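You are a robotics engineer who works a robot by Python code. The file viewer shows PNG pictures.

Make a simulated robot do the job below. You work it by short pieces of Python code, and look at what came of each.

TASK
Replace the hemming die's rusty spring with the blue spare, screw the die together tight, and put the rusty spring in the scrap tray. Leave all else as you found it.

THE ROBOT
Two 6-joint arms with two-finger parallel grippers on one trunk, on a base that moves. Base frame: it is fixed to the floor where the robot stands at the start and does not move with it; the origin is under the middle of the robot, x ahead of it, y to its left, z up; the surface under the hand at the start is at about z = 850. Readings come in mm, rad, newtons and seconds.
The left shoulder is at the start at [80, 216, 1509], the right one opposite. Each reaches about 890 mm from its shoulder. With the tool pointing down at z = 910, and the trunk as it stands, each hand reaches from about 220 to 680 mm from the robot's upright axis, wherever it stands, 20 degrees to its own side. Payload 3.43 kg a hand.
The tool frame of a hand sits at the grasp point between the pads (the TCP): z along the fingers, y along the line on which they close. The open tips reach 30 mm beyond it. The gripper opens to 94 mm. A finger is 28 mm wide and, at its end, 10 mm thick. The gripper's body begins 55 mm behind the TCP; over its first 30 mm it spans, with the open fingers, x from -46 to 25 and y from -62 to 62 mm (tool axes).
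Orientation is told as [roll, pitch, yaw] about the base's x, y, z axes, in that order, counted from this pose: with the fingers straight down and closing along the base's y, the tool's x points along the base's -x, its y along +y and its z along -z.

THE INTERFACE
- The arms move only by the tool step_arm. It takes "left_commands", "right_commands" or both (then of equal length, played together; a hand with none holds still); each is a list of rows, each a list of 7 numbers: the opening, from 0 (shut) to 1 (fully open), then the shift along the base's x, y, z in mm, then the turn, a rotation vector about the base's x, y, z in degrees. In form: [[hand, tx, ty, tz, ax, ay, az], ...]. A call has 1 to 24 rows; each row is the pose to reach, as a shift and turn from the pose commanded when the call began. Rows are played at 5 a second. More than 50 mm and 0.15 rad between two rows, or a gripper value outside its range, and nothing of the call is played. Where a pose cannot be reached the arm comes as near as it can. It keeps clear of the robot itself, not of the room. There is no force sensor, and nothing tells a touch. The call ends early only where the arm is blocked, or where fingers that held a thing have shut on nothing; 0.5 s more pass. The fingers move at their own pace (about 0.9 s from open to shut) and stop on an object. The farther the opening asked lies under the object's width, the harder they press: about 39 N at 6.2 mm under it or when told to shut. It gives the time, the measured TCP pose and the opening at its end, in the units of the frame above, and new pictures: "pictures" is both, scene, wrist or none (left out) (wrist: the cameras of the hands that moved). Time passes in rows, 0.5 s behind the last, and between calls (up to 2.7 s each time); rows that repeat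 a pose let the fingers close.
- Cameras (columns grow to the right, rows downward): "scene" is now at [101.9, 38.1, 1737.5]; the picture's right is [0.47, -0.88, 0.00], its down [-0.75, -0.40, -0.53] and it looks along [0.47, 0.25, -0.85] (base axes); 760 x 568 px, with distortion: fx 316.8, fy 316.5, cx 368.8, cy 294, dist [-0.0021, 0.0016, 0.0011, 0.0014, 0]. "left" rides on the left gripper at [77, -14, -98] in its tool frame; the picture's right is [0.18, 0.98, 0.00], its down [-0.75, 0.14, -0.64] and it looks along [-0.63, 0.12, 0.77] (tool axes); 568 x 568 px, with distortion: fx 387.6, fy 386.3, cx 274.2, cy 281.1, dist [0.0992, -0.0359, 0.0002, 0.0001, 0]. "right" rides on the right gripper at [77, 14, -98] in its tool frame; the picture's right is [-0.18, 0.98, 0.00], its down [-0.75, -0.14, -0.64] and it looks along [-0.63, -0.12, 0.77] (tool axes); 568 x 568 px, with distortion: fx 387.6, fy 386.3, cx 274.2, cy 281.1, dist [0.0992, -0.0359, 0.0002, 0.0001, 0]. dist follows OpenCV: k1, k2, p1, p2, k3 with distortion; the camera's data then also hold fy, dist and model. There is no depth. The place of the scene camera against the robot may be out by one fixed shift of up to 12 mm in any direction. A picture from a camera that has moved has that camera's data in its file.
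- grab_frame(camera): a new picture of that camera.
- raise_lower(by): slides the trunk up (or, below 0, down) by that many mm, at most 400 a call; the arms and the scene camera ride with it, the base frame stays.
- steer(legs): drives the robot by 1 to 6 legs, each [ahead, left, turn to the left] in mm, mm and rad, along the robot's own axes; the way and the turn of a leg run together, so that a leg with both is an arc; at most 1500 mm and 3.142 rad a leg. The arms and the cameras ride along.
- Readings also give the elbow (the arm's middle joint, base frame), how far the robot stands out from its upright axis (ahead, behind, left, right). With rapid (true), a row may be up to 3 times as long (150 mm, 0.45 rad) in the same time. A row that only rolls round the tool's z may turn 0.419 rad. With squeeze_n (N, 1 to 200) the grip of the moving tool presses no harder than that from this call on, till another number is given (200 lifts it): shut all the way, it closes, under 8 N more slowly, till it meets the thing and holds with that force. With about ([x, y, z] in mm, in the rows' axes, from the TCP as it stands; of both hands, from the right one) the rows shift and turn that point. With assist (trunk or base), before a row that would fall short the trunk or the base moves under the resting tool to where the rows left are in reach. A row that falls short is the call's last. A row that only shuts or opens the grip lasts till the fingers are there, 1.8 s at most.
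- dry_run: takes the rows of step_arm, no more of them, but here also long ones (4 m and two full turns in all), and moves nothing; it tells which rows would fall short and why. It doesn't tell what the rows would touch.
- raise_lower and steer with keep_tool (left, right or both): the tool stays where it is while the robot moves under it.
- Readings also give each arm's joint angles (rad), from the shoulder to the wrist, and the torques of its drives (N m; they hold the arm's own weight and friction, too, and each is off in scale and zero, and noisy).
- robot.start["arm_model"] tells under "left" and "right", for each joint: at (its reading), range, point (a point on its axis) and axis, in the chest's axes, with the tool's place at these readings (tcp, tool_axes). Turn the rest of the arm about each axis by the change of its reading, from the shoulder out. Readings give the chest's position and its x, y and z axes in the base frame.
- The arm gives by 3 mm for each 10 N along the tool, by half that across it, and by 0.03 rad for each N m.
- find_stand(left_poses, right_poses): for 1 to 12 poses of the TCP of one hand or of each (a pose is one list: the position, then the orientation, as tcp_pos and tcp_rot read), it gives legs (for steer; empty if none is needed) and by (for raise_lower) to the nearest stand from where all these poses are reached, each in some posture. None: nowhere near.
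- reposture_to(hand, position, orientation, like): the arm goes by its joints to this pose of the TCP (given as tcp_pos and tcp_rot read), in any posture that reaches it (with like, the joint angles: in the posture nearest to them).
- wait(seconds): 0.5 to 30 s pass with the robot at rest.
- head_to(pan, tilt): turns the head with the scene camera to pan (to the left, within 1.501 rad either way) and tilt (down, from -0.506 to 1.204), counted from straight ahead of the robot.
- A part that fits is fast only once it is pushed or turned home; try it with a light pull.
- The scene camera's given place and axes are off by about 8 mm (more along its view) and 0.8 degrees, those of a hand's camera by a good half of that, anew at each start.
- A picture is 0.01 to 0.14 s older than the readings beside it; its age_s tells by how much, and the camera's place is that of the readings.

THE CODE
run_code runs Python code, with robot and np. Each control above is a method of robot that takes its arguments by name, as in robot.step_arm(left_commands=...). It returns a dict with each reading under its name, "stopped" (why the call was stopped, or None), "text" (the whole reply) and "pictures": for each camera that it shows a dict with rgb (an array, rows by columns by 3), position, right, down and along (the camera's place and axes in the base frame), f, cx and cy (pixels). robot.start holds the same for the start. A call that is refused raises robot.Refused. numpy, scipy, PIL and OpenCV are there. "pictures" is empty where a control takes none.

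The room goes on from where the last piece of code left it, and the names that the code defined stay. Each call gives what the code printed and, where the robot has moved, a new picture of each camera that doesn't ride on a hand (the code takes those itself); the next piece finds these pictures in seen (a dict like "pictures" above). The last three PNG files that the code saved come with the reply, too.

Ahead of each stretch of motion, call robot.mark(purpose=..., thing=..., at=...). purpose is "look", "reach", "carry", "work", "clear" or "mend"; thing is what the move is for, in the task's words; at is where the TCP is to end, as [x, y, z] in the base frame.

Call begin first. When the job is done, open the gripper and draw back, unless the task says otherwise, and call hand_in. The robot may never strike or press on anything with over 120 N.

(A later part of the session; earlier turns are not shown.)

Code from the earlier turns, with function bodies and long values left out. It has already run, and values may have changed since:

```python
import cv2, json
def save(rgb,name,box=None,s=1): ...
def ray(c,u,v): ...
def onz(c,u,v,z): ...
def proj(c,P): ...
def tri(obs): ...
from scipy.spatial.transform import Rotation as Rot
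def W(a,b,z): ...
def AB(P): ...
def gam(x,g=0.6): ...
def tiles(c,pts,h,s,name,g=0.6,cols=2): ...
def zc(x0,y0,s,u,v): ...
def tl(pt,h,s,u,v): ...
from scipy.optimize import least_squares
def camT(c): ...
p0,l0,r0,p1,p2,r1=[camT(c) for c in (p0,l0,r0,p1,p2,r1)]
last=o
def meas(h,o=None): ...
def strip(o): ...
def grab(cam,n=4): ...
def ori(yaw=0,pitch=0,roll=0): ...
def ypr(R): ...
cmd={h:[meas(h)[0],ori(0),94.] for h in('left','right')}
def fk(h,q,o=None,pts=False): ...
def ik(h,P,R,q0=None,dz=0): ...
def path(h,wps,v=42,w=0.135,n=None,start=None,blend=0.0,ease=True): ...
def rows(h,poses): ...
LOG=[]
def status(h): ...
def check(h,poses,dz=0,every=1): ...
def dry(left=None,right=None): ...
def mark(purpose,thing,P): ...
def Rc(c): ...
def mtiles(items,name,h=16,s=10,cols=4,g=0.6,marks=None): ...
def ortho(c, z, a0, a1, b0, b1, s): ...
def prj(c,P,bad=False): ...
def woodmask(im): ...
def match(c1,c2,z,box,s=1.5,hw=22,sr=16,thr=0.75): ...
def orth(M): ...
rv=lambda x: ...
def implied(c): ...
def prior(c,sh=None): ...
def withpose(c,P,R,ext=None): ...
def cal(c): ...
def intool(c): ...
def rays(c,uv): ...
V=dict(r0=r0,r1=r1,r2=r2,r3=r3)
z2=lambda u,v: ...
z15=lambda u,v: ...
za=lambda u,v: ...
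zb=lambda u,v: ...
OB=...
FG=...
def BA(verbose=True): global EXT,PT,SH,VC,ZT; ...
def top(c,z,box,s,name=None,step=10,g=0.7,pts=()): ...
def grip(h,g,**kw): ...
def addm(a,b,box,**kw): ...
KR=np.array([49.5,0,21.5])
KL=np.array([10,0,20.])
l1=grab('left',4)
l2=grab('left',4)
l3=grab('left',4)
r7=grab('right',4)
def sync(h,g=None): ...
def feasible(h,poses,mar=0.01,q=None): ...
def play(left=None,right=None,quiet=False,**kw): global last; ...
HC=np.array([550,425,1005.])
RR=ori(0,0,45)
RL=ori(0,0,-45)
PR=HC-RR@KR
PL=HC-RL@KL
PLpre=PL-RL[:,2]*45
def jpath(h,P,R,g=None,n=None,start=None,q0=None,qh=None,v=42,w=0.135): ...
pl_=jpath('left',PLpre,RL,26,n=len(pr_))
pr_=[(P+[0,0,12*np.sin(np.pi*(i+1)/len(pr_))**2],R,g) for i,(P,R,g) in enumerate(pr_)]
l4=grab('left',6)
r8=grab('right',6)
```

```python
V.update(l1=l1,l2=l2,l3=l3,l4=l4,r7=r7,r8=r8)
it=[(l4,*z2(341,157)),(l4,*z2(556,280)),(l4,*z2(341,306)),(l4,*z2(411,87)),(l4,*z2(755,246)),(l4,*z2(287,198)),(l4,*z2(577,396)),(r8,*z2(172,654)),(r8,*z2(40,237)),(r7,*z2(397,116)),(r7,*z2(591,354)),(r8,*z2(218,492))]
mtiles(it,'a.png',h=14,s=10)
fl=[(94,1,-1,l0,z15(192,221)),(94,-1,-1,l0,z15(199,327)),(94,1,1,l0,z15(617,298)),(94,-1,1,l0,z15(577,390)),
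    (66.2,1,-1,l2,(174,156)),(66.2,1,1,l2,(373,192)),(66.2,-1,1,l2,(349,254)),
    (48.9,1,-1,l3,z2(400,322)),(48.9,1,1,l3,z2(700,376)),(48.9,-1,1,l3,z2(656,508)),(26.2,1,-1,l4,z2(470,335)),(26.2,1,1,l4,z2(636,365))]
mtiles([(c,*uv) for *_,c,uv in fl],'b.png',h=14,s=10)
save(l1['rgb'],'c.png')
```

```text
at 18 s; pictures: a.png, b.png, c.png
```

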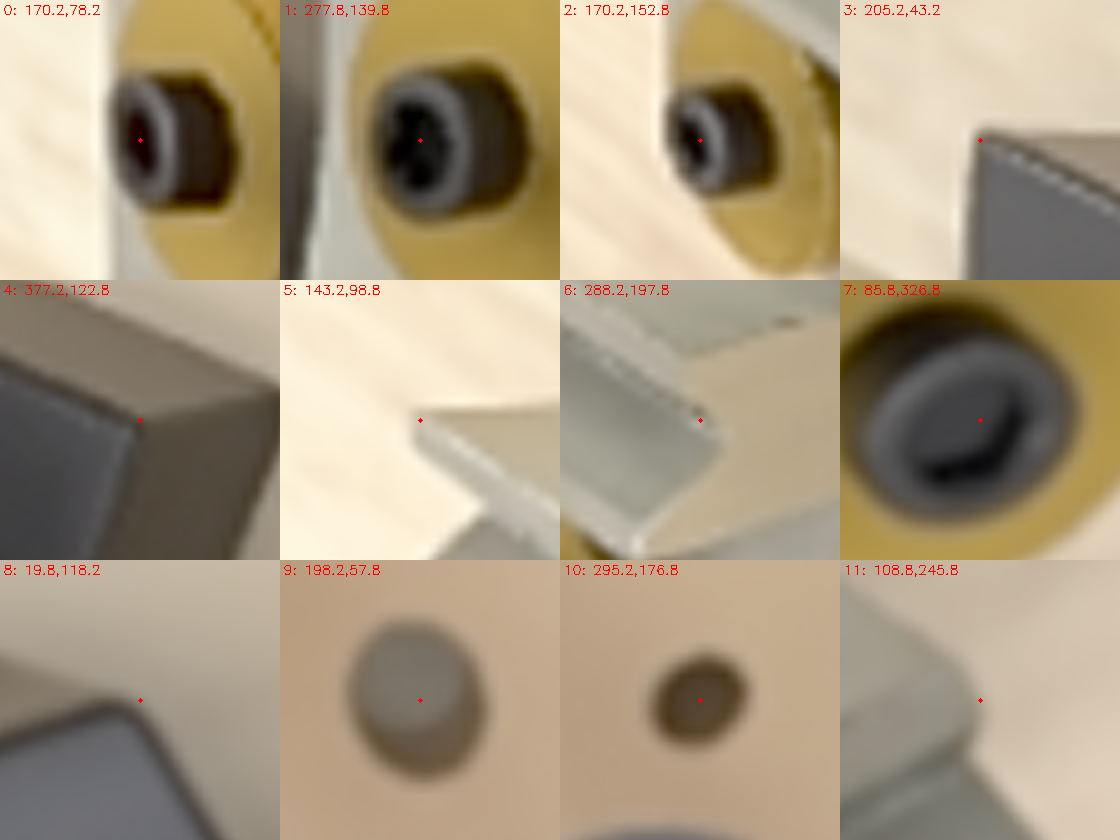

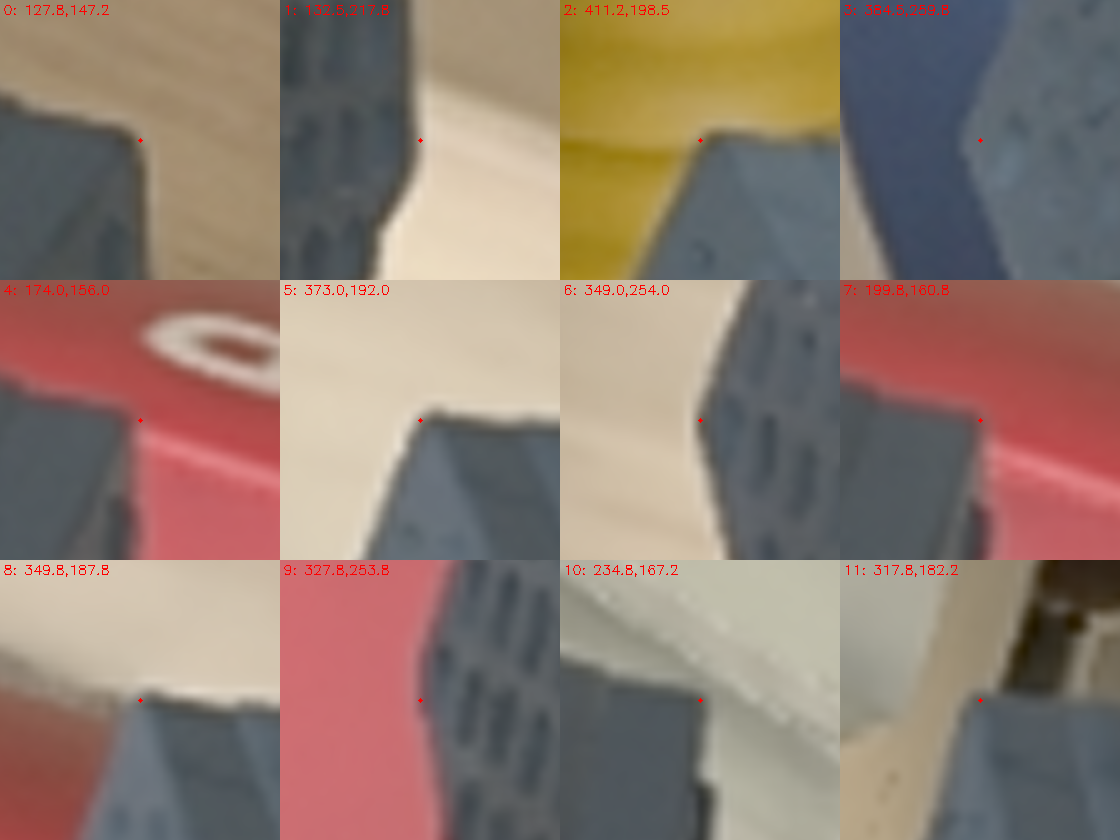

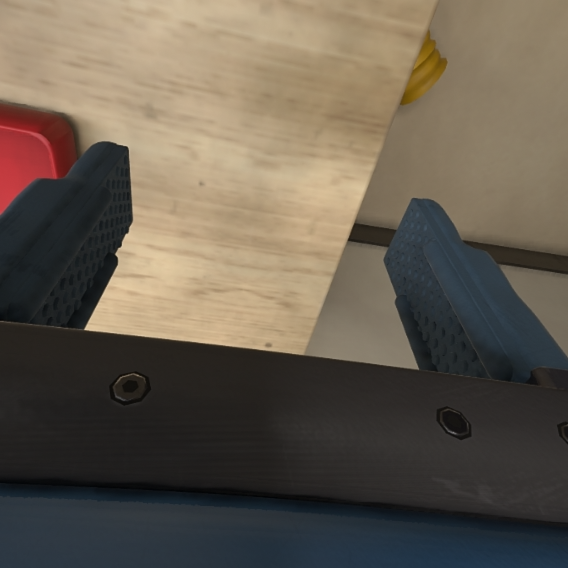

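```python
OB['NR']['l4']=(170.4,78.3);OB['NL']['l4']=(278.0,140.4);OB['FR']['l4']=(169.8,152.9);OB['base']['l4']=(205.0,42.2);OB['baseL']['l4']=(377.3,123.2);OB['rib']['l4']=(142.2,97.8);OB['ribL']['l4']=(286.3,191.8)
OB['FL']={'r1':tl((350,211),26,10,790,805),'r8':(84.6,327.9)};OB['baseL']['r8']=(18.5,117.6);OB['h2']['r7']=(198.0,57.8);OB['h4']={'r0':z15(488,308),'r7':(295.1,176.8)}
dd=[(.3,-.8),(-.2,2),(0,-.8),(-1.8,.5),(-.2,-.5),(.2,-1),(-.3,0),(.3,-.5),(-.5,-.9),(-.2,-1.5),(.7,-.3),(-1,-.8)]
FG+=[('left',g,sx,sy,(uv[0]+d[0],uv[1]+d[1])) for (g,sx,sy,c,uv),d in zip(fl,dd)]
addm('l1','l2',(460,950,500,900));addm('l2','l3',(460,950,380,900));addm('l3','l4',(460,950,300,700));addm('r1','l4',(460,900,100,600));addm('r8','l4',(460,900,300,700));addm('r1','r8',(460,900,300,600));addm('r0','r7',(450,760,-100,250));addm('r2','r7',(450,760,-100,400));addm('r8','l3',(460,900,380,700))
import time;t0=time.time();BA();print(time.time()-t0)
```

```text
l1 l2 33 [-3.765 -0.605]
l2 l3 111 [-1.22  -0.913]
l3 l4 27 [-8.302  0.527]
r1 l4 31 [1.251 3.759]
r8 l4 13 [3.486 5.878]
r1 r8 11 [-2.632 -1.211]
r0 r7 81 [-1.749 -0.132]
r2 r7 35 [-0.691 -0.05 ]
r8 l3 2 [7.68  0.778]
rms 0.6275827117739591 
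L [-9.818  2.227  4.363 -0.247  0.237 -0.108 -0.345 -0.682 -0.802] 
R [-0.436  0.374  1.849 -0.175 -0.171 -0.053  1.365  0.935 -0.711] 
sd [0.237 0.23  0.556 0.08  0.086 0.066 0.389 0.411 0.347 0.208 0.185 0.543 0.055 0.058 0.056 0.285 0.316 0.285 0.538 0.082 0.539] 
zt,w,tip [849.823  13.433  27.213] finger res [-1.1 -0.6  0.5  1.4 -0.1 -1.1 -1.1 -2.2  0.5  0.3  1.3  1.9  0.4  1.3 -0.4 -3.3  1.3  0.2  2.1  0.1 -2.7  0.7 -1.2  0.3 -0.3  1.7  2.  -0.5  0.7 -0.9 -0.1
 -0.   0.  -0.1 -0.5  0.7  2.2  0.7 -1.1 -0.1 -1.6 -1.5  2.3  0.5 -1.7 -0.4]
r0 [-0.03   0.604  0.212  0.093 -0.041 -0.041] vs read [-0.224  1.373  0.593] vs cam [ 0.164 -0.165 -0.169]
r1 [-0.278  0.404 -0.224  0.041 -0.004 -0.024] vs read [ 0.208  0.564 -0.344] vs cam [-0.764  0.245 -0.105]
r2 [ 0.589 -0.393  0.553  0.042 -0.007 -0.023] vs read [ 0.64  -0.76   0.591] vs cam [ 0.539 -0.026  0.514]
r3 [ 0.441 -0.236  0.157 -0.052 -0.01  -0.004] vs read [ 0.491 -0.504 -0.194] vs cam [0.391 0.032 0.508]
r4 [ 0.056  0.372 -0.042  0.02  -0.036 -0.022] vs read [-0.539 -0.305 -0.053] vs cam [ 0.652  1.05  -0.031]
l1 [ 0.234  0.119 -0.021 -0.004 -0.037 -0.058] vs read [-0.303  0.486  0.017] vs cam [ 0.77  -0.249 -0.06 ]
l2 [ 0.139  0.147 -0.035  0.038 -0.019 -0.023] vs read [ 0.643 -0.985 -0.208] vs cam [-0.364  1.278  0.138]
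l3 [-0.578 -0.317 -0.231  0.026  0.038  0.046] vs read [-0.512 -0.225 -0.436] vs cam [-0.645 -0.41  -0.025]
l4 [-0.153  0.    -0.094  0.014 -0.003 -0.081] vs read [-0.36   0.144  0.029] vs cam [ 0.055 -0.144 -0.217]
r7 [ 0.045 -0.499  0.035  0.008 -0.007 -0.037] vs read [ 0.158 -0.113 -0.172] vs cam [-0.068 -0.886  0.243]
r8 [-0.473 -0.16  -0.248 -0.007  0.049  0.049] vs read [-0.258 -0.065  0.307] vs cam [-0.689 -0.256 -0.803]
NR [580.026 242.171 929.114] [0.2, 0.1, 0.2]
NL [580.395 362.216 929.137] [0.4, 0.1, 0.4]
FR [639.829 241.922 929.071] [0.1, 0.0, 0.1]
h1 [538.782 -42.901 860.104] [0.0, 0.0]
h2 [539.053   0.643 860.294] [0.4, 0.1, 0.2]
ktip [ 533.656 -108.254  867.028] [0.3, 0.3, 0.3]
rib [602.192 217.783 939.177] [0.4, 0.2, 0.4]
base [562.33  208.822 871.056] [0.9, 0.9, 0.1]
baseL [563.342 396.491 870.937] [0.6, 0.6, 0.1, 0.7]
plate [565.239 225.645 915.446] [0.2, 0.2]
plate2 [573.594 217.261 916.159] [1.1, 0.8]
ribfoot [601.817 217.553 916.59 ] [0.0, 0.0]
ribL [603.627 386.283 939.18 ] [0.6, 0.6, 0.0]
five [ 533.277 -156.298  868.824] [0.0, 0.0]
restc [ 586.759 -181.265  863.014] [0.6, 0.4]
restd [ 508.654 -179.828  860.179] [0.3, 0.2]
reste [ 587.141 -132.776  864.371] [0.1, 0.0]
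FL [637.797 361.396 933.473] [0.3, 0.2]
h4 [539.592  88.641 859.718] [0.0, 0.0]
6.648815631866455
at 18 s; pictures: none, as the robot has not moved
```

```python
def keymodel(Ls=33,Ll=93,rb=8,af=5):
    rr=af/np.sqrt(3);an=np.arange(6)*np.pi/3
    cl=[(np.array([0,0,Ls]),np.array([1.,0,0]))]+[(np.array([-rb+rb*np.cos(t),0,rb-rb*np.sin(t)]),np.array([np.cos(t),0,-np.sin(t)])) for t in np.linspace(0,np.pi/2,8)]+[(np.array([-Ll,0,0]),np.array([0,0,-1.]))]
    G=np.array([[c+rr*(np.cos(a)*n_+np.sin(a)*np.array([0,1,0])) for a in an] for c,n_ in cl])
    return [G[:,i] for i in range(6)]+[np.r_[G[0],G[0,:1]],np.r_[G[-1],G[-1,:1]]]
def overlay(c,lines,ctr,h,s,g=0.5,cols=None):
    u,v=ctr;M=np.array([[s,0,-(u-h)*s],[0,s,-(v-h)*s]],float)
    im=np.ascontiguousarray(np.clip(cv2.warpAffine(gam(c['rgb'],g).astype(np.float32),M,(int(2*h*s),int(2*h*s)),flags=cv2.INTER_CUBIC),0,255).astype(np.uint8))
    for i,L in enumerate(lines):
        q=(prj(c,L)-[u-h,v-h])*s;cv2.polylines(im,[np.round(q*16).astype(np.int32)],False,cols[i] if cols else (0,255,0),1,cv2.LINE_AA,4)
    return im
X,e=tri([(VC['l4'],*z2(527,234)),(VC['r8'],*z2(241,221))]);print(X,e,VC['r8']['R'].T@(X-VC['r8']['P']))
KR=np.array([49.9,0,18.8]);RKR=np.array([[1,0,0],[0,0,1],[0,-1,0.]]).T
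Kp=VC['r8']['P']+VC['r8']['R']@KR;Kr=VC['r8']['R']@RKR
ln=[L@Kr.T+Kp for L in keymodel()]
save(np.hstack([overlay(VC['l4'],ln,(255,170),70,5),overlay(VC['r8'],ln,(195,140),87.5,4)]),'a.png')
print('key in left tool',VC['l4']['R'].T@(Kp-VC['l4']['P']),Rot.from_matrix(VC['l4']['R'].T@Kr).as_rotvec(degrees=True))
```

```text
[549.293 397.089 984.126] [0.42, 0.42] [ 50.502 -33.233  18.387]
key in left tool [ 6.926 -4.341 67.08 ] [-0.059 -0.158 -0.255]
at 18 s; pictures: a.png
```

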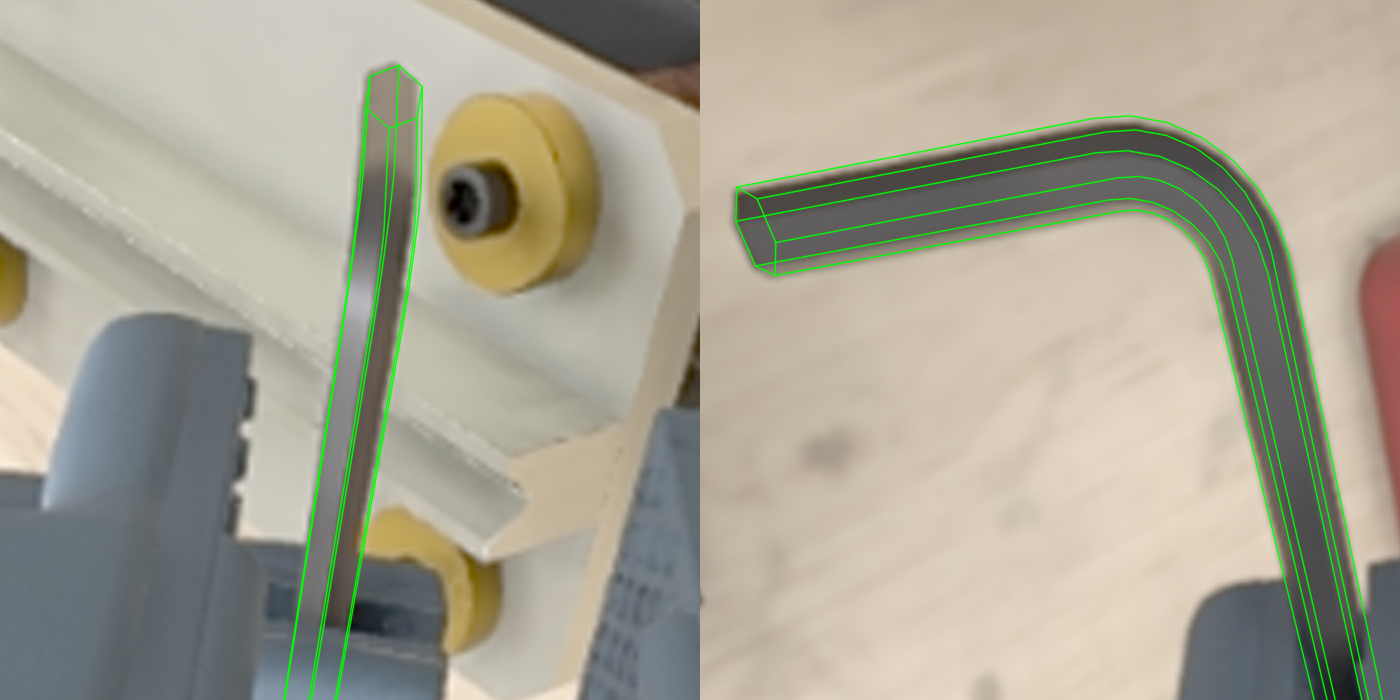

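```python
def rebase(h,P,R=None):
    cmd[h][0]=np.array(P,float)
    if R is not None: cmd[h][1]=R
rebase('left',VC['l4']['P'],VC['l4']['R']);rebase('right',VC['r8']['P'],VC['r8']['R'])
KL=np.array([9.5,0,17.5])
PL=Kp-Kr@KL
mark('reach','hex key',PL)
play(left=path('left',[(PL,Kr,16)],v=20))
l5=grab('left',4);r9=grab('right',4)
a,b=cal(l5),cal(r9)
Kp=b['P']+b['R']@KR;Kr=b['R']@RKR;ln=[L@Kr.T+Kp for L in keymodel()]
print('key in left tool',a['R'].T@(Kp-a['P']),Rot.from_matrix(a['R'].T@Kr).as_rotvec(degrees=True))
save(np.hstack([overlay(a,ln,(275,190),70,5),overlay(b,ln,(215,160),350/3,3)]),'a.png')
```

```text
left t 18.7 pos [ 560.015  433.068 1019.7  ] ypr [  0.229   0.401 -45.092] err [ 0.599 -0.278  0.091] [-0.035  0.051 -0.08 ] open 17.9 
   q [-0.11, 0.0, 0.0, 1.745, 0.782, -1.621, 0.208] tau [1.47, 8.86, -0.53, 6.16, 0.89, 0.28, -0.05] chest z 1508.7
key in left tool [ 9.515  1.119 17.597] [-0.079 -0.21   0.033]
at 19 s; pictures: scene, a.png
```

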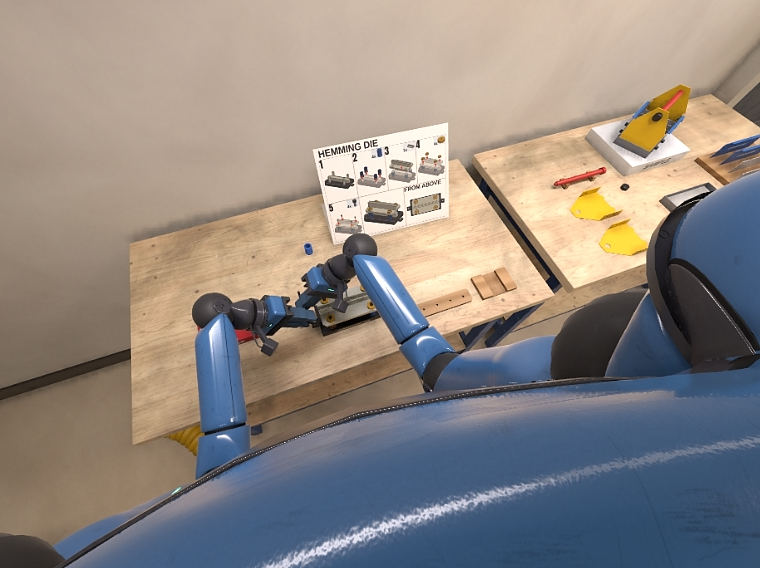

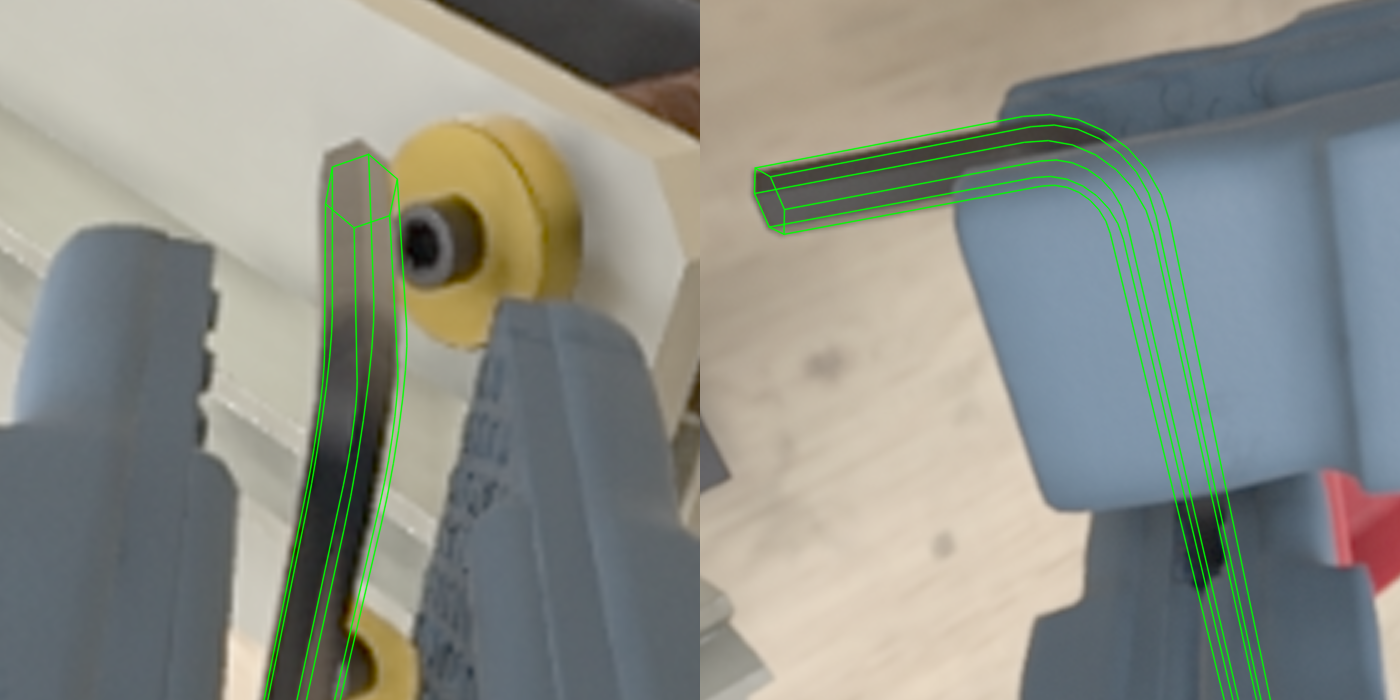

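```python
grip('left',0)
mark('clear','hex key',cmd['right'][0]-cmd['right'][1][:,2]*40)
grip('right',20)
l6=grab('left',6);r10=grab('right',6)
a,b=cal(l6),cal(r10)
KL=np.array([10.4,0,17.6])
save(np.hstack([overlay(intool(l6),[L+KL for L in keymodel()],(275,190),70,5),overlay(b,[L@(b['R']@RKR).T+b['P']+b['R']@KR for L in keymodel()],(215,160),350/3,3)]),'a.png')
SC={'NR':np.array([580.0,242.2,929.1]),'NL':np.array([580.4,362.2,929.1]),'FR':np.array([639.8,241.9,929.1]),'FL':np.array([640.2,362.0,929.1])}
ims=[top(c,929.1,(SC[k][0]-10,SC[k][0]+10,SC[k][1]-10,SC[k][1]+10),15,step=100,g=0.45)[:295,:295] for k,c in [('NL',VC['r1']),('NL',VC['r2']),('NL',cal(l5)),('NR',VC['r1']),('NR',VC['r2']),('FR',VC['r1']),('FR',VC['r2']),('FL',VC['r8'])]]
save(np.vstack([np.hstack(ims[:4]),np.hstack(ims[4:])]),'b.png')
```

```text
left t 19.5 pos [ 560.356  432.951 1019.4  ] ypr [  0.229   0.401 -45.092] err [ 0.94  -0.395 -0.209] [-0.035  0.051 -0.08 ] open 4.3 
   q [-0.11, 0.002, 0.0, 1.744, 0.782, -1.62, 0.208] tau [1.97, 8.49, -0.4, 6.26, 1.0, 0.24, -0.11] chest z 1508.7
right t 20.3 pos [ 598.334  407.26  1019.6  ] ypr [ 0.344  0.229 44.863] err [-1.625 -0.637 -0.707] [-0.079 -0.121  0.035] open 20.5 
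   q [-0.195, 0.126, 0.0, 1.595, 0.768, -1.548, 0.244] tau [1.47, 8.8, -0.7, 8.13, 0.94, 0.24, -0.19] chest z 1508.7
at 20 s; pictures: scene, a.png, b.png
```

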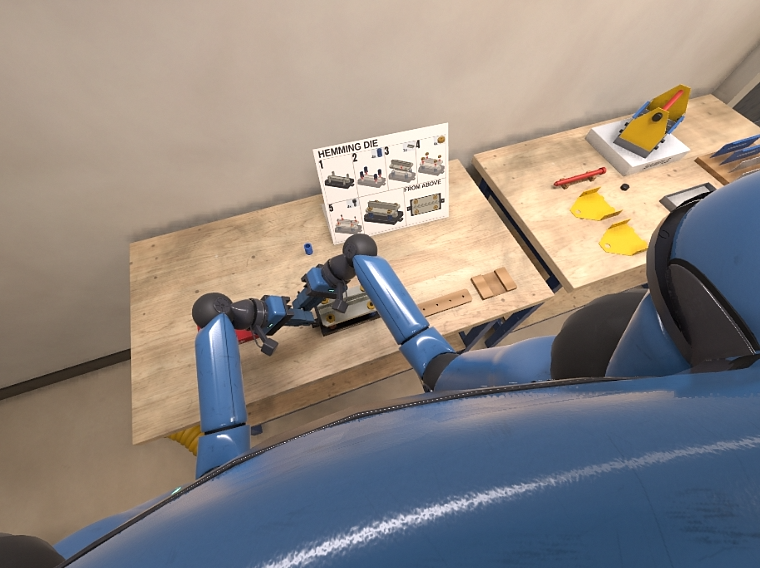

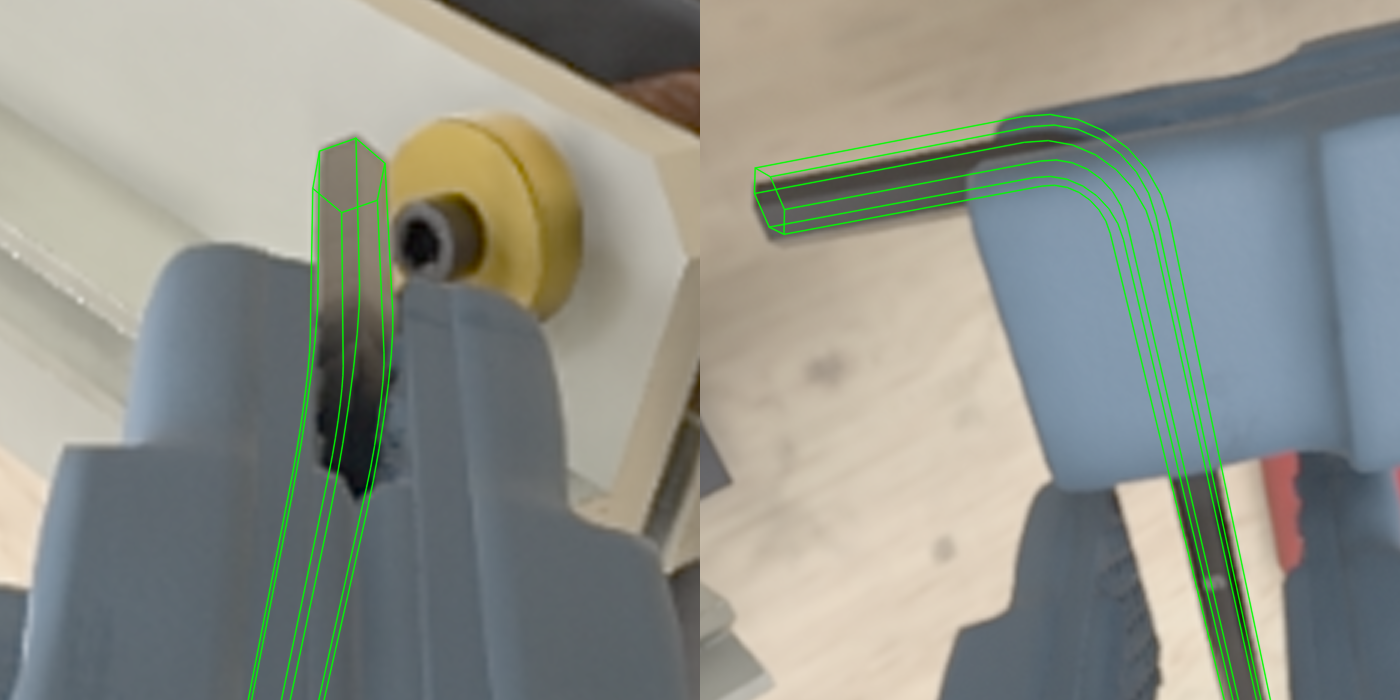

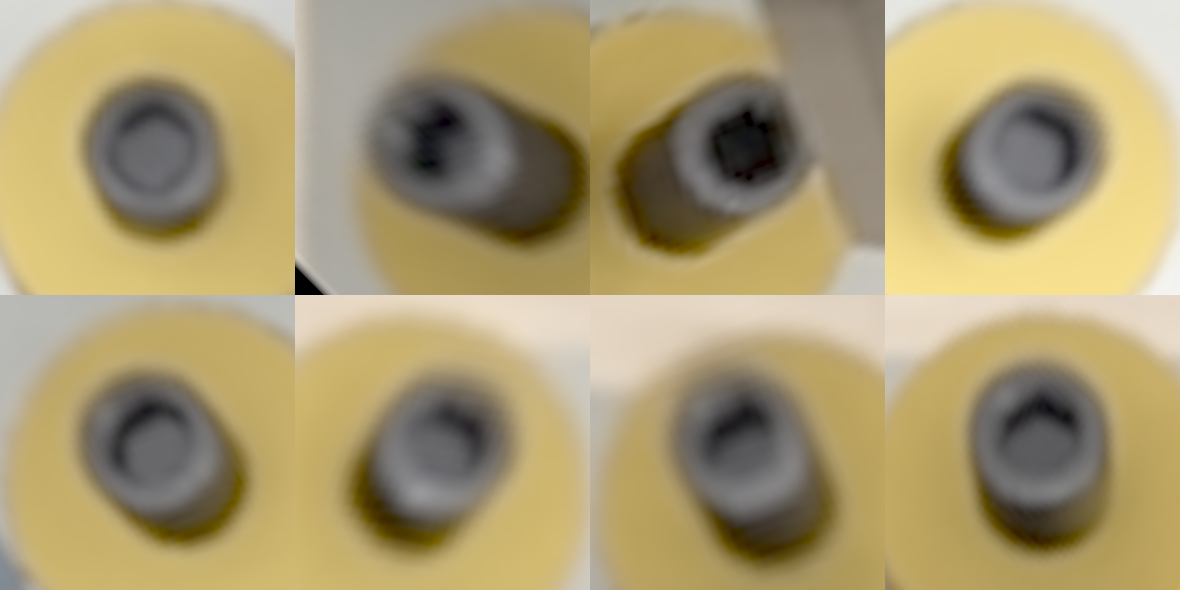

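```python
KT=np.array([10.4,0,50.6])
def keypose(S_,yaw,dz=0):
    R=ori(yaw);return np.array(S_)+[0,0,dz]-R@KT,R
w1=path('right',[(cmd['right'][0]-cmd['right'][1][:,2]*40,None,24)],v=25,ease=False)
RPARK=(np.array([590,85,990.]),ori(50,-9,12))
pr_=w1+jpath('right',*RPARK,40,start=w1[-1])
P,R=keypose(SC['NL'],-180,20)
pl_=[tuple(cmd['left'])]*4+jpath('left',P,R,0,qh=[-.6,.3,0,1.5,0,-1.8,-2.5])
check('right',pr_,every=3);check('left',pl_,every=4)
print([(round((P+R@KT)[2]),round((P+R@[-83,0,17.6])[2])) for P,R,g in pl_])
mark('carry','hex key',pl_[-1][0])
assert min(min((P+R@KT)[2],(P+R@[-83,0,17.6])[2]) for P,R,g in pl_)>945
play(left=pl_,right=pr_)
l7=grab('left',6);r11=grab('right',4)
save(l7['rgb'],'a.png',s=1.5);save(r11['rgb'],'b.png',s=1.5)
save(overlay(intool(l7),[],(275,150),40,10),'c.png')
```

```text
[ 600.122  393.77  1034.463] [ 0.309  0.35  44.943] [-0.161  0.128  0.     1.638  0.774 -1.605  0.252] 0.0 0.403
[ 613.612  329.949 1033.293] [ 6.957 -7.14  38.427] [-0.041  0.138  0.     1.666  0.685 -1.705  0.007] 0.0 0.302
[ 621.018  220.553 1007.861] [ 25.412 -13.964  23.343] [ 0.138  0.163  0.     1.628  0.483 -1.799 -0.522] 0.0 0.208
[596.511 102.255 991.455] [ 46.897 -10.09   12.661] [ 0.333  0.19   0.     1.586  0.262 -1.9   -1.101] 0.0 0.107
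[590.  85. 990.] [50. -9. 12.] [ 0.363  0.194  0.     1.579  0.228 -1.915 -1.19 ] 0.0 0.092
[ 559.416  433.346 1019.609] [  0.309   0.35  -45.057] [-0.104 -0.     0.     1.743  0.782 -1.62   0.203] 0.0 0.387
[ 559.465  431.735 1017.742] [ -2.961  -2.111 -44.015] [-0.116  0.006  0.     1.738  0.765 -1.625  0.14 ] 0.0 0.382
[ 560.084  420.371 1005.483] [-29.428 -16.814 -32.875] [-0.199  0.048  0.     1.706  0.635 -1.656 -0.314] 0.0 0.351
[561.406 409.566 996.767] [-61.041 -23.357 -17.618] [-0.283  0.09   0.     1.675  0.506 -1.686 -0.767] 0.0 0.321
[563.373 398.702 991.81 ] [-94.077 -21.148  -3.634] [-0.366  0.132  0.     1.643  0.376 -1.717 -1.222] 0.0 0.29
[565.769 387.18  990.788] [-125.092  -13.377    3.986] [-0.45   0.174  0.     1.611  0.245 -1.748 -1.677] 0.0 0.259
[568.218 374.454 993.834] [-154.561   -4.822    4.303] [-0.534  0.217  0.     1.579  0.114 -1.779 -2.136] 0.0 0.228
[570.  362.2 999.7] [-180.    0.    0.] [-0.608  0.253  0.     1.552  0.    -1.804 -2.534] 0.0 0.203
[(984, 1007), (984, 1007), (984, 1007), (984, 1007), (981, 1008), (976, 1011), (971, 1013), (966, 1014), (962, 1015), (958, 1016), (954, 1016), (951, 1015), (948, 1014), (946, 1013), (944, 1011), (942, 1008), (941, 1005), (940, 1002), (939, 999), (939, 996), (939, 993), (940, 990), (940, 987), (941, 985), (943, 983), (944, 982), (946, 982), (948, 982), (949, 982)]
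Traceback (most recent call last):
  File "code25", line 13, in <module>
    assert min(min((P+R@KT)[2],(P+R@[-83,0,17.6])[2]) for P,R,g in pl_)>945
           ^^^^^^^^^^^^^^^^^^^^^^^^^^^^^^^^^^^^^^^^^^^^^^^^^^^^^^^^^^^^^^^^
AssertionError
at 20 s; pictures: none, as the robot has not moved
```

```python
def tippath(h,tip,T1,R1,g=None,start=None,dyaw=None,lift=0,n=None,w=0.14,v=42):
    P0,Ra,g0=start or cmd[h];T0=P0+Ra@tip;g=g0 if g is None else g
    Rz=lambda d:Rot.from_euler('z',d,degrees=True).as_matrix()
    tilt=Rot.from_matrix(R1@(Ra@Rz(-dyaw)).T).as_rotvec(degrees=True);wps=[]
    for t in np.linspace(0,1,41)[1:]:
        R=rv(tilt*t)@Ra@Rz(-dyaw*t);wps.append((T0+(T1-T0)*t+[0,0,lift*np.sin(np.pi*t)]-R@tip,R,g0+(g-g0)*t))
    return path(h,wps,start=start,n=n,w=w,v=v)
pl_=[tuple(cmd['left'])]*4+tippath('left',KT,SC['NL']+[0,0,20],ori(-180),dyaw=-180,lift=5)
print([(round((P+R@KT)[2]),round((P+R@[-83,0,17.6])[2])) for P,R,g in pl_])
assert min(min((P+R@KT)[2],(P+R@[-83,0,17.6])[2]) for P,R,g in pl_)>945
mark('carry','hex key',pl_[-1][0])
play(left=pl_,right=pr_)
l7=grab('left',6);r11=grab('right',4)
save(l7['rgb'],'a.png',s=1.5);save(r11['rgb'],'b.png',s=1.5)
save(overlay(intool(l7),[],(275,150),40,10),'c.png')
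```

```text
[(984, 1007), (984, 1007), (984, 1007), (984, 1007), (983, 1011), (983, 1019), (982, 1026), (981, 1032), (980, 1037), (979, 1041), (978, 1044), (977, 1045), (976, 1045), (975, 1045), (974, 1042), (972, 1039), (971, 1036), (969, 1031), (968, 1026), (966, 1020), (964, 1015), (962, 1009), (960, 1004), (958, 998), (956, 994), (954, 990), (952, 986), (950, 983), (949, 982)]
left t 27.0 pos [ 570.065  361.781 1000.4  ] ypr [-179.919   -0.286   -0.115] err [ 0.065 -0.419  0.7  ] [0.114 0.287 0.08 ] open 4.2 
   q [-0.609, 0.258, 0.0, 1.55, 0.002, -1.812, -2.531] tau [1.76, 12.48, -0.52, 6.01, 0.03, 0.17, -0.08] chest z 1508.7
right t 27.0 pos [590.498  86.535 989.8  ] ypr [50.019 -9.11  12.204] err [ 0.498  1.535 -0.2  ] [0.214 0.084 0.051] open 39.5 
   q [0.363, 0.19, 0.0, 1.587, 0.232, -1.92, -1.187] tau [1.68, 10.12, -0.85, 6.93, 0.35, -0.28, -0.18] chest z 1508.7
at 27 s; pictures: scene, a.png, b.png, c.png
```

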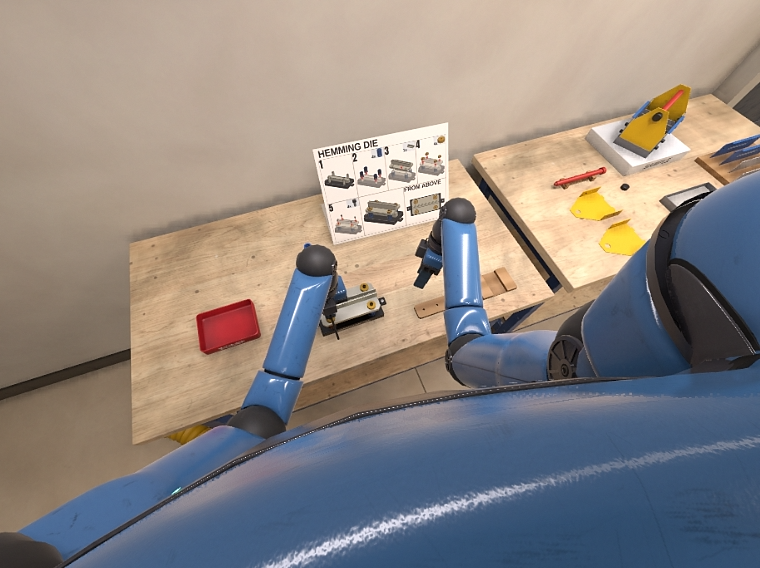

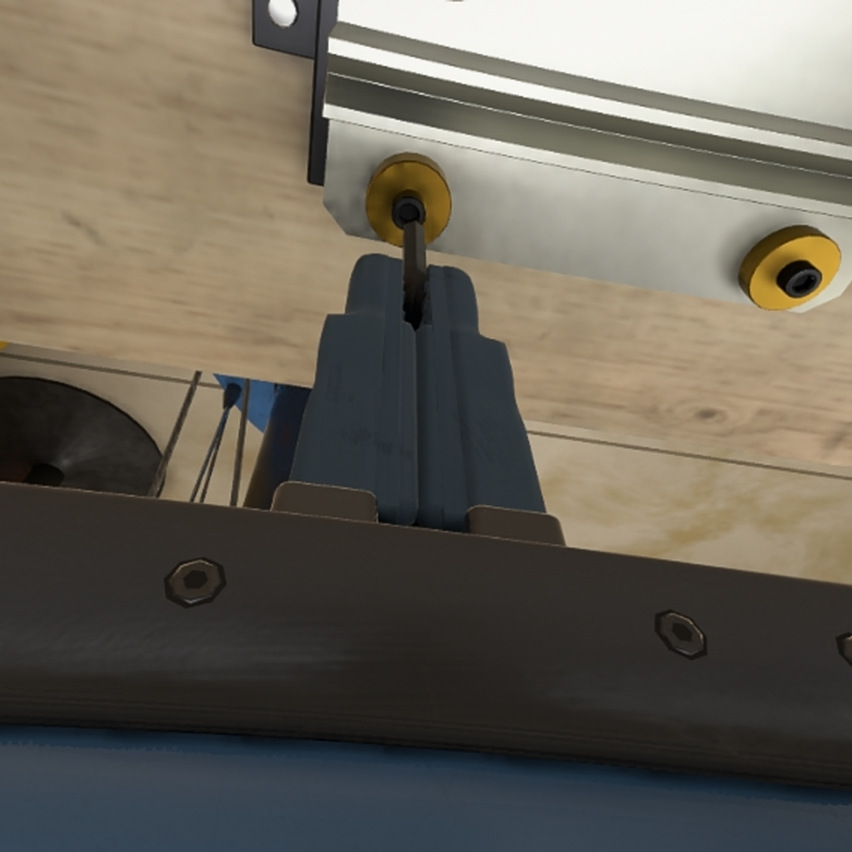

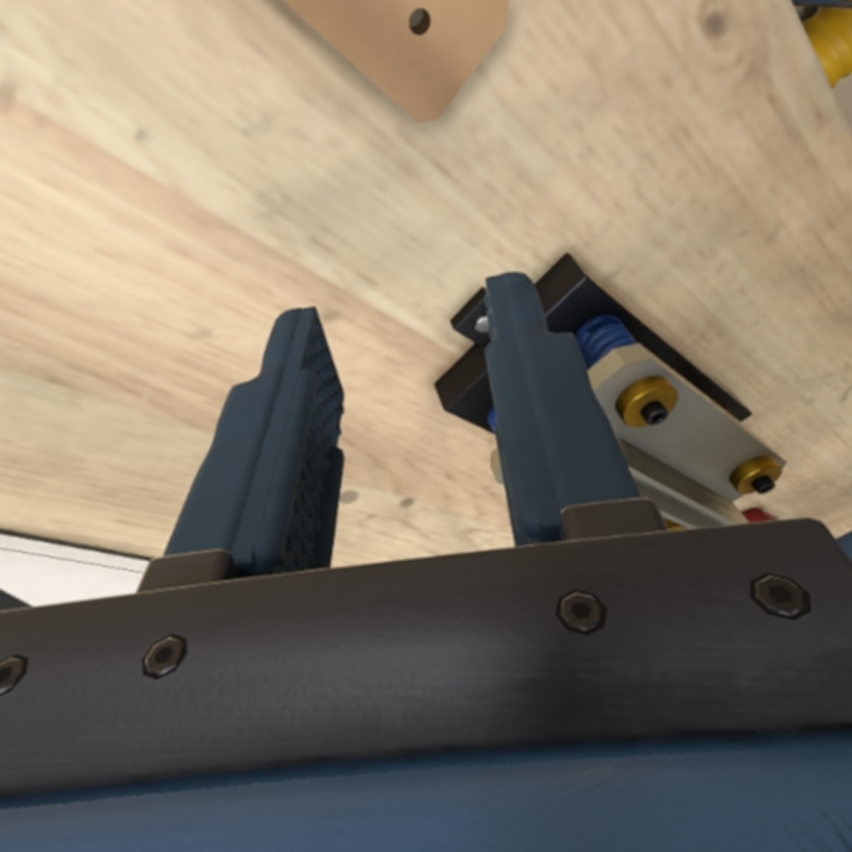

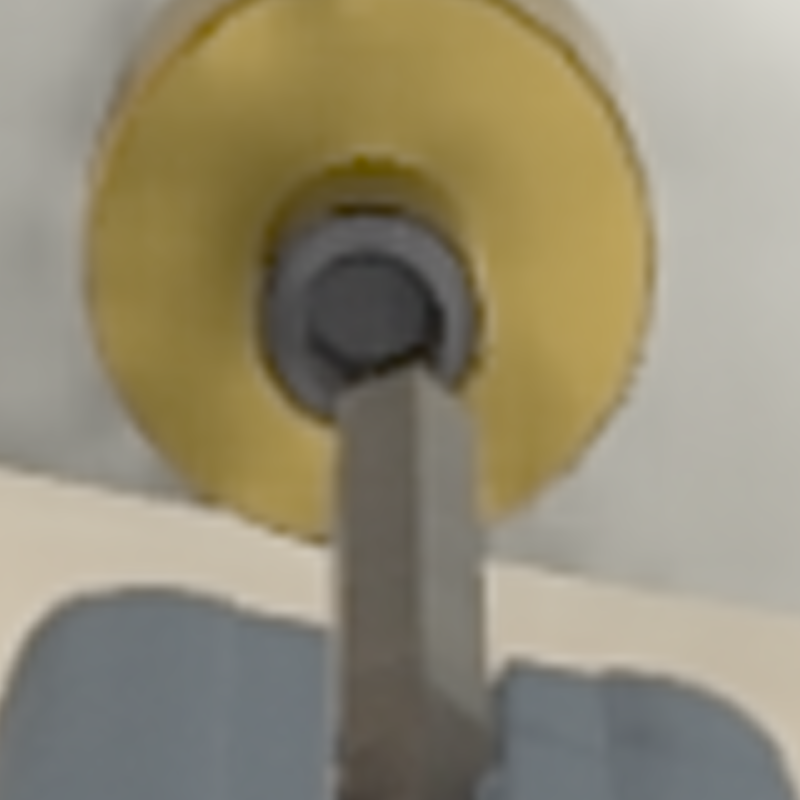

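```python
from scipy.special import expit
SHP=dict(Rh=4.8,H=6.0,af=5.3,dep=3.0,sig=0.7,kaf=5.0)
def polysd(Q,uv):
    e=np.roll(Q,-1,0)-Q;n_=np.stack([e[:,1],-e[:,0]],1);n_/=np.linalg.norm(n_,axis=1)[:,None]+1e-12
    if ((Q.mean(0)-Q[0])@n_[0])>0:n_=-n_
    return (uv@n_.T-(Q*n_).sum(1)).max(1)
def fithead(c,S_,phi=0,key=None,free=('a','b','phi'),shp=None,rmax=9.0,zw=None,show=None,ss=3):
    shp=dict(SHP,**(shp or {}));u0,v0=prj(c,S_-[0,0,3])[0];sc=np.linalg.norm(S_-c['position'])/c['f'];h=int(11.5/sc);u0=int(round(u0));v0=int(round(v0));n=2*h+1
    img=np.asarray(c['rgb'],float)[v0-h:v0+h+1,u0-h:u0+h+1]
    g=(np.arange(n*ss)+.5)/ss-.5-h;U,Vv=np.meshgrid(u0+g,v0+g);uv=np.c_[U.ravel(),Vv.ravel()]
    D=rays(c,uv);D=D[:,:2]/D[:,2:];o=c['position'];at=lambda z:o[:2]+D*(z-o[2])
    zw=S_[2]-shp['H'] if zw is None else zw
    dn=lambda x:x.reshape(n,ss,n,ss,-1).mean((1,3))
    rw=np.linalg.norm(at(zw)-S_[:2],axis=1);rm=np.linalg.norm(at(S_[2]-3)-S_[:2],axis=1)
    mask=dn(((rw<11)&(rm<rmax)).astype(float))[...,0]>.5
    par=dict(shp,a=S_[0],b=S_[1],z=S_[2],phi=phi,kx=0 if key is None else key[0],ky=0 if key is None else key[1],kphi=0)
    def model(p):
        ctr=np.array([p['a'],p['b']]);pt=at(p['z'])-ctr;pb=at(p['z']-p['H'])-ctr;pf=at(p['z']-p['dep'])-ctr
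        ins=lambda d:expit(-d/(sc*0.12))
        e=pb-pt;t=np.clip(-(pt*e).sum(1)/(e*e).sum(1),0,1);dsil=np.linalg.norm(pt+t[:,None]*e,axis=1)-p['Rh'];sil=ins(dsil)
        rt=np.linalg.norm(pt,axis=1);tp=ins(rt-p['Rh'])
        an=np.radians(p['phi']+30+60*np.arange(6));nn=np.c_[np.cos(an),np.sin(an)]
        dt=pt@nn.T-p['af']/2;df=pf@nn.T-p['af']/2;hx=ins(dt.max(1));fl_=ins(df.max(1))*hx
        te=np.where(df>dt+1e-6,-dt/np.maximum(df-dt,1e-6),9);wf=np.exp(-(te-te.min(1,keepdims=True))*15);wf/=wf.sum(1,keepdims=True)
        bg=1-sil;rb=np.maximum(np.linalg.norm(pb,axis=1)-p['Rh'],0)
        B=[bg,bg*pb[:,0]/9,bg*pb[:,1]/9,bg*np.exp(-rb/2.5),sil-tp,(sil-tp)*pt[:,0]/5,(sil-tp)*pt[:,1]/5,tp-hx,(tp-hx)*pt[:,0]/5,(tp-hx)*pt[:,1]/5,tp-ins(rt-p['Rh']+0.6),fl_,hx-fl_]+[(hx-fl_)*(wf@nn[:,i]) for i in range(2)]
        if key is not None:
            ka=np.radians(p['kphi']+60*np.arange(6));rr=p['kaf']/np.sqrt(3)
            ring=lambda z:prj(c,np.c_[p['kx']+rr*np.cos(ka),p['ky']+rr*np.sin(ka),np.full(6,z)]@c['R'].T+c['P'])
            A1,A2=ring(key[2]),ring(key[2]-30)
            hull=cv2.convexHull(np.r_[A1,A2].astype(np.float32),returnPoints=False).ravel()
            km=expit(-polysd(np.r_[A1,A2][hull],uv)/0.12);B=[b*(1-km) for b in B]
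            for i in (0,5):
                e_=A2[i]-A1[i];e_=e_/np.linalg.norm(e_);B.append(km*expit(((uv-A1[i])@[e_[1],-e_[0]])/0.12))
            B+=[km,km*(uv[:,1]-v0)/20]
        B=np.stack([cv2.GaussianBlur(b.reshape(n*ss,n*ss),(0,0),max(p['sig'],.2)*ss) for b in B],-1);B=dn(B)
        A=B[mask];w=np.linalg.solve(A.T@A+1e-2*np.eye(A.shape[1]),A.T@img[mask]);return B@w
    def f(x): return (model(dict(par,**{k:par[k]+xi for k,xi in zip(free,x)}))-img)[mask].ravel()
    st=np.array([1.0 if 'phi' in k else 0.03 for k in free])
    def jac(x):
        f0=f(x);return np.stack([(f(x+np.eye(len(x))[i]*st[i])-f0)/st[i] for i in range(len(x))],1)
    s=least_squares(f,np.zeros(len(free)),jac,x_scale=st*10,max_nfev=20,xtol=1e-3,ftol=1e-4)
    out=dict(par,**{k:par[k]+xi for k,xi in zip(free,s.x)});out['rms']=np.sqrt(np.mean(s.fun**2))
    out['im']=np.hstack([cv2.resize(gam(x,.5).astype(np.float32),(300,300),interpolation=cv2.INTER_CUBIC) for x in(img,model(out)*mask[...,None])]).clip(0,255)
    return out
def pp(o,ks=None): print({k:round(float(v),2) for k,v in o.items() if k!='im' and (ks is None or k in ks)})
ims=[]
for c,k,key in [(cal(l7),'NL',KT),(cal(l7),'NR',None),(VC['r8'],'FL',None),(VC['r2'],'NR',None),(VC['r1'],'NL',None),(VC['r2'],'FR',None)]:
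    t0=time.time();o=fithead(c,SC[k],0,key,free=('a','b','phi','Rh','H','af','dep','sig')+(('kx','ky','kaf','kphi') if key is not None else ()));pp(o);ims.append(o['im'])
print(time.time()-t0)
save(np.vstack([np.hstack(ims[i:i+2]) for i in (0,2,4)]),'a.png')
```

```text
{'Rh': 6.23, 'H': 2.76, 'af': 9.14, 'dep': 8.66, 'sig': 2.47, 'kaf': 5.7, 'a': 578.84, 'b': 362.59, 'z': 929.1, 'phi': 6.29, 'kx': 10.63, 'ky': 0.63, 'kphi': -13.72, 'rms': 6.44}
{'Rh': 6.61, 'H': 2.95, 'af': 10.69, 'dep': 2.92, 'sig': 2.98, 'kaf': 5.0, 'a': 577.82, 'b': 243.06, 'z': 929.1, 'phi': 0.44, 'kx': 0.0, 'ky': 0.0, 'kphi': 0.0, 'rms': 16.86}
{'Rh': 4.75, 'H': 4.9, 'af': 5.94, 'dep': 3.38, 'sig': 0.89, 'kaf': 5.0, 'a': 640.91, 'b': 361.77, 'z': 929.1, 'phi': 5.96, 'kx': 0.0, 'ky': 0.0, 'kphi': 0.0, 'rms': 3.41}
{'Rh': 4.77, 'H': 5.07, 'af': 5.87, 'dep': 3.44, 'sig': 0.79, 'kaf': 5.0, 'a': 580.26, 'b': 242.23, 'z': 929.1, 'phi': 21.21, 'kx': 0.0, 'ky': 0.0, 'kphi': 0.0, 'rms': 3.27}
{'Rh': 4.72, 'H': 5.27, 'af': 6.28, 'dep': 4.92, 'sig': 0.75, 'kaf': 5.0, 'a': 580.61, 'b': 362.04, 'z': 929.1, 'phi': -12.02, 'kx': 0.0, 'ky': 0.0, 'kphi': 0.0, 'rms': 3.74}
{'Rh': 4.73, 'H': 4.85, 'af': 5.8, 'dep': 2.55, 'sig': 1.05, 'kaf': 5.0, 'a': 640.01, 'b': 241.84, 'z': 929.1, 'phi': 16.53, 'kx': 0.0, 'ky': 0.0, 'kphi': 0.0, 'rms': 3.53}
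0.494326114654541
at 27 s; pictures: a.png
```

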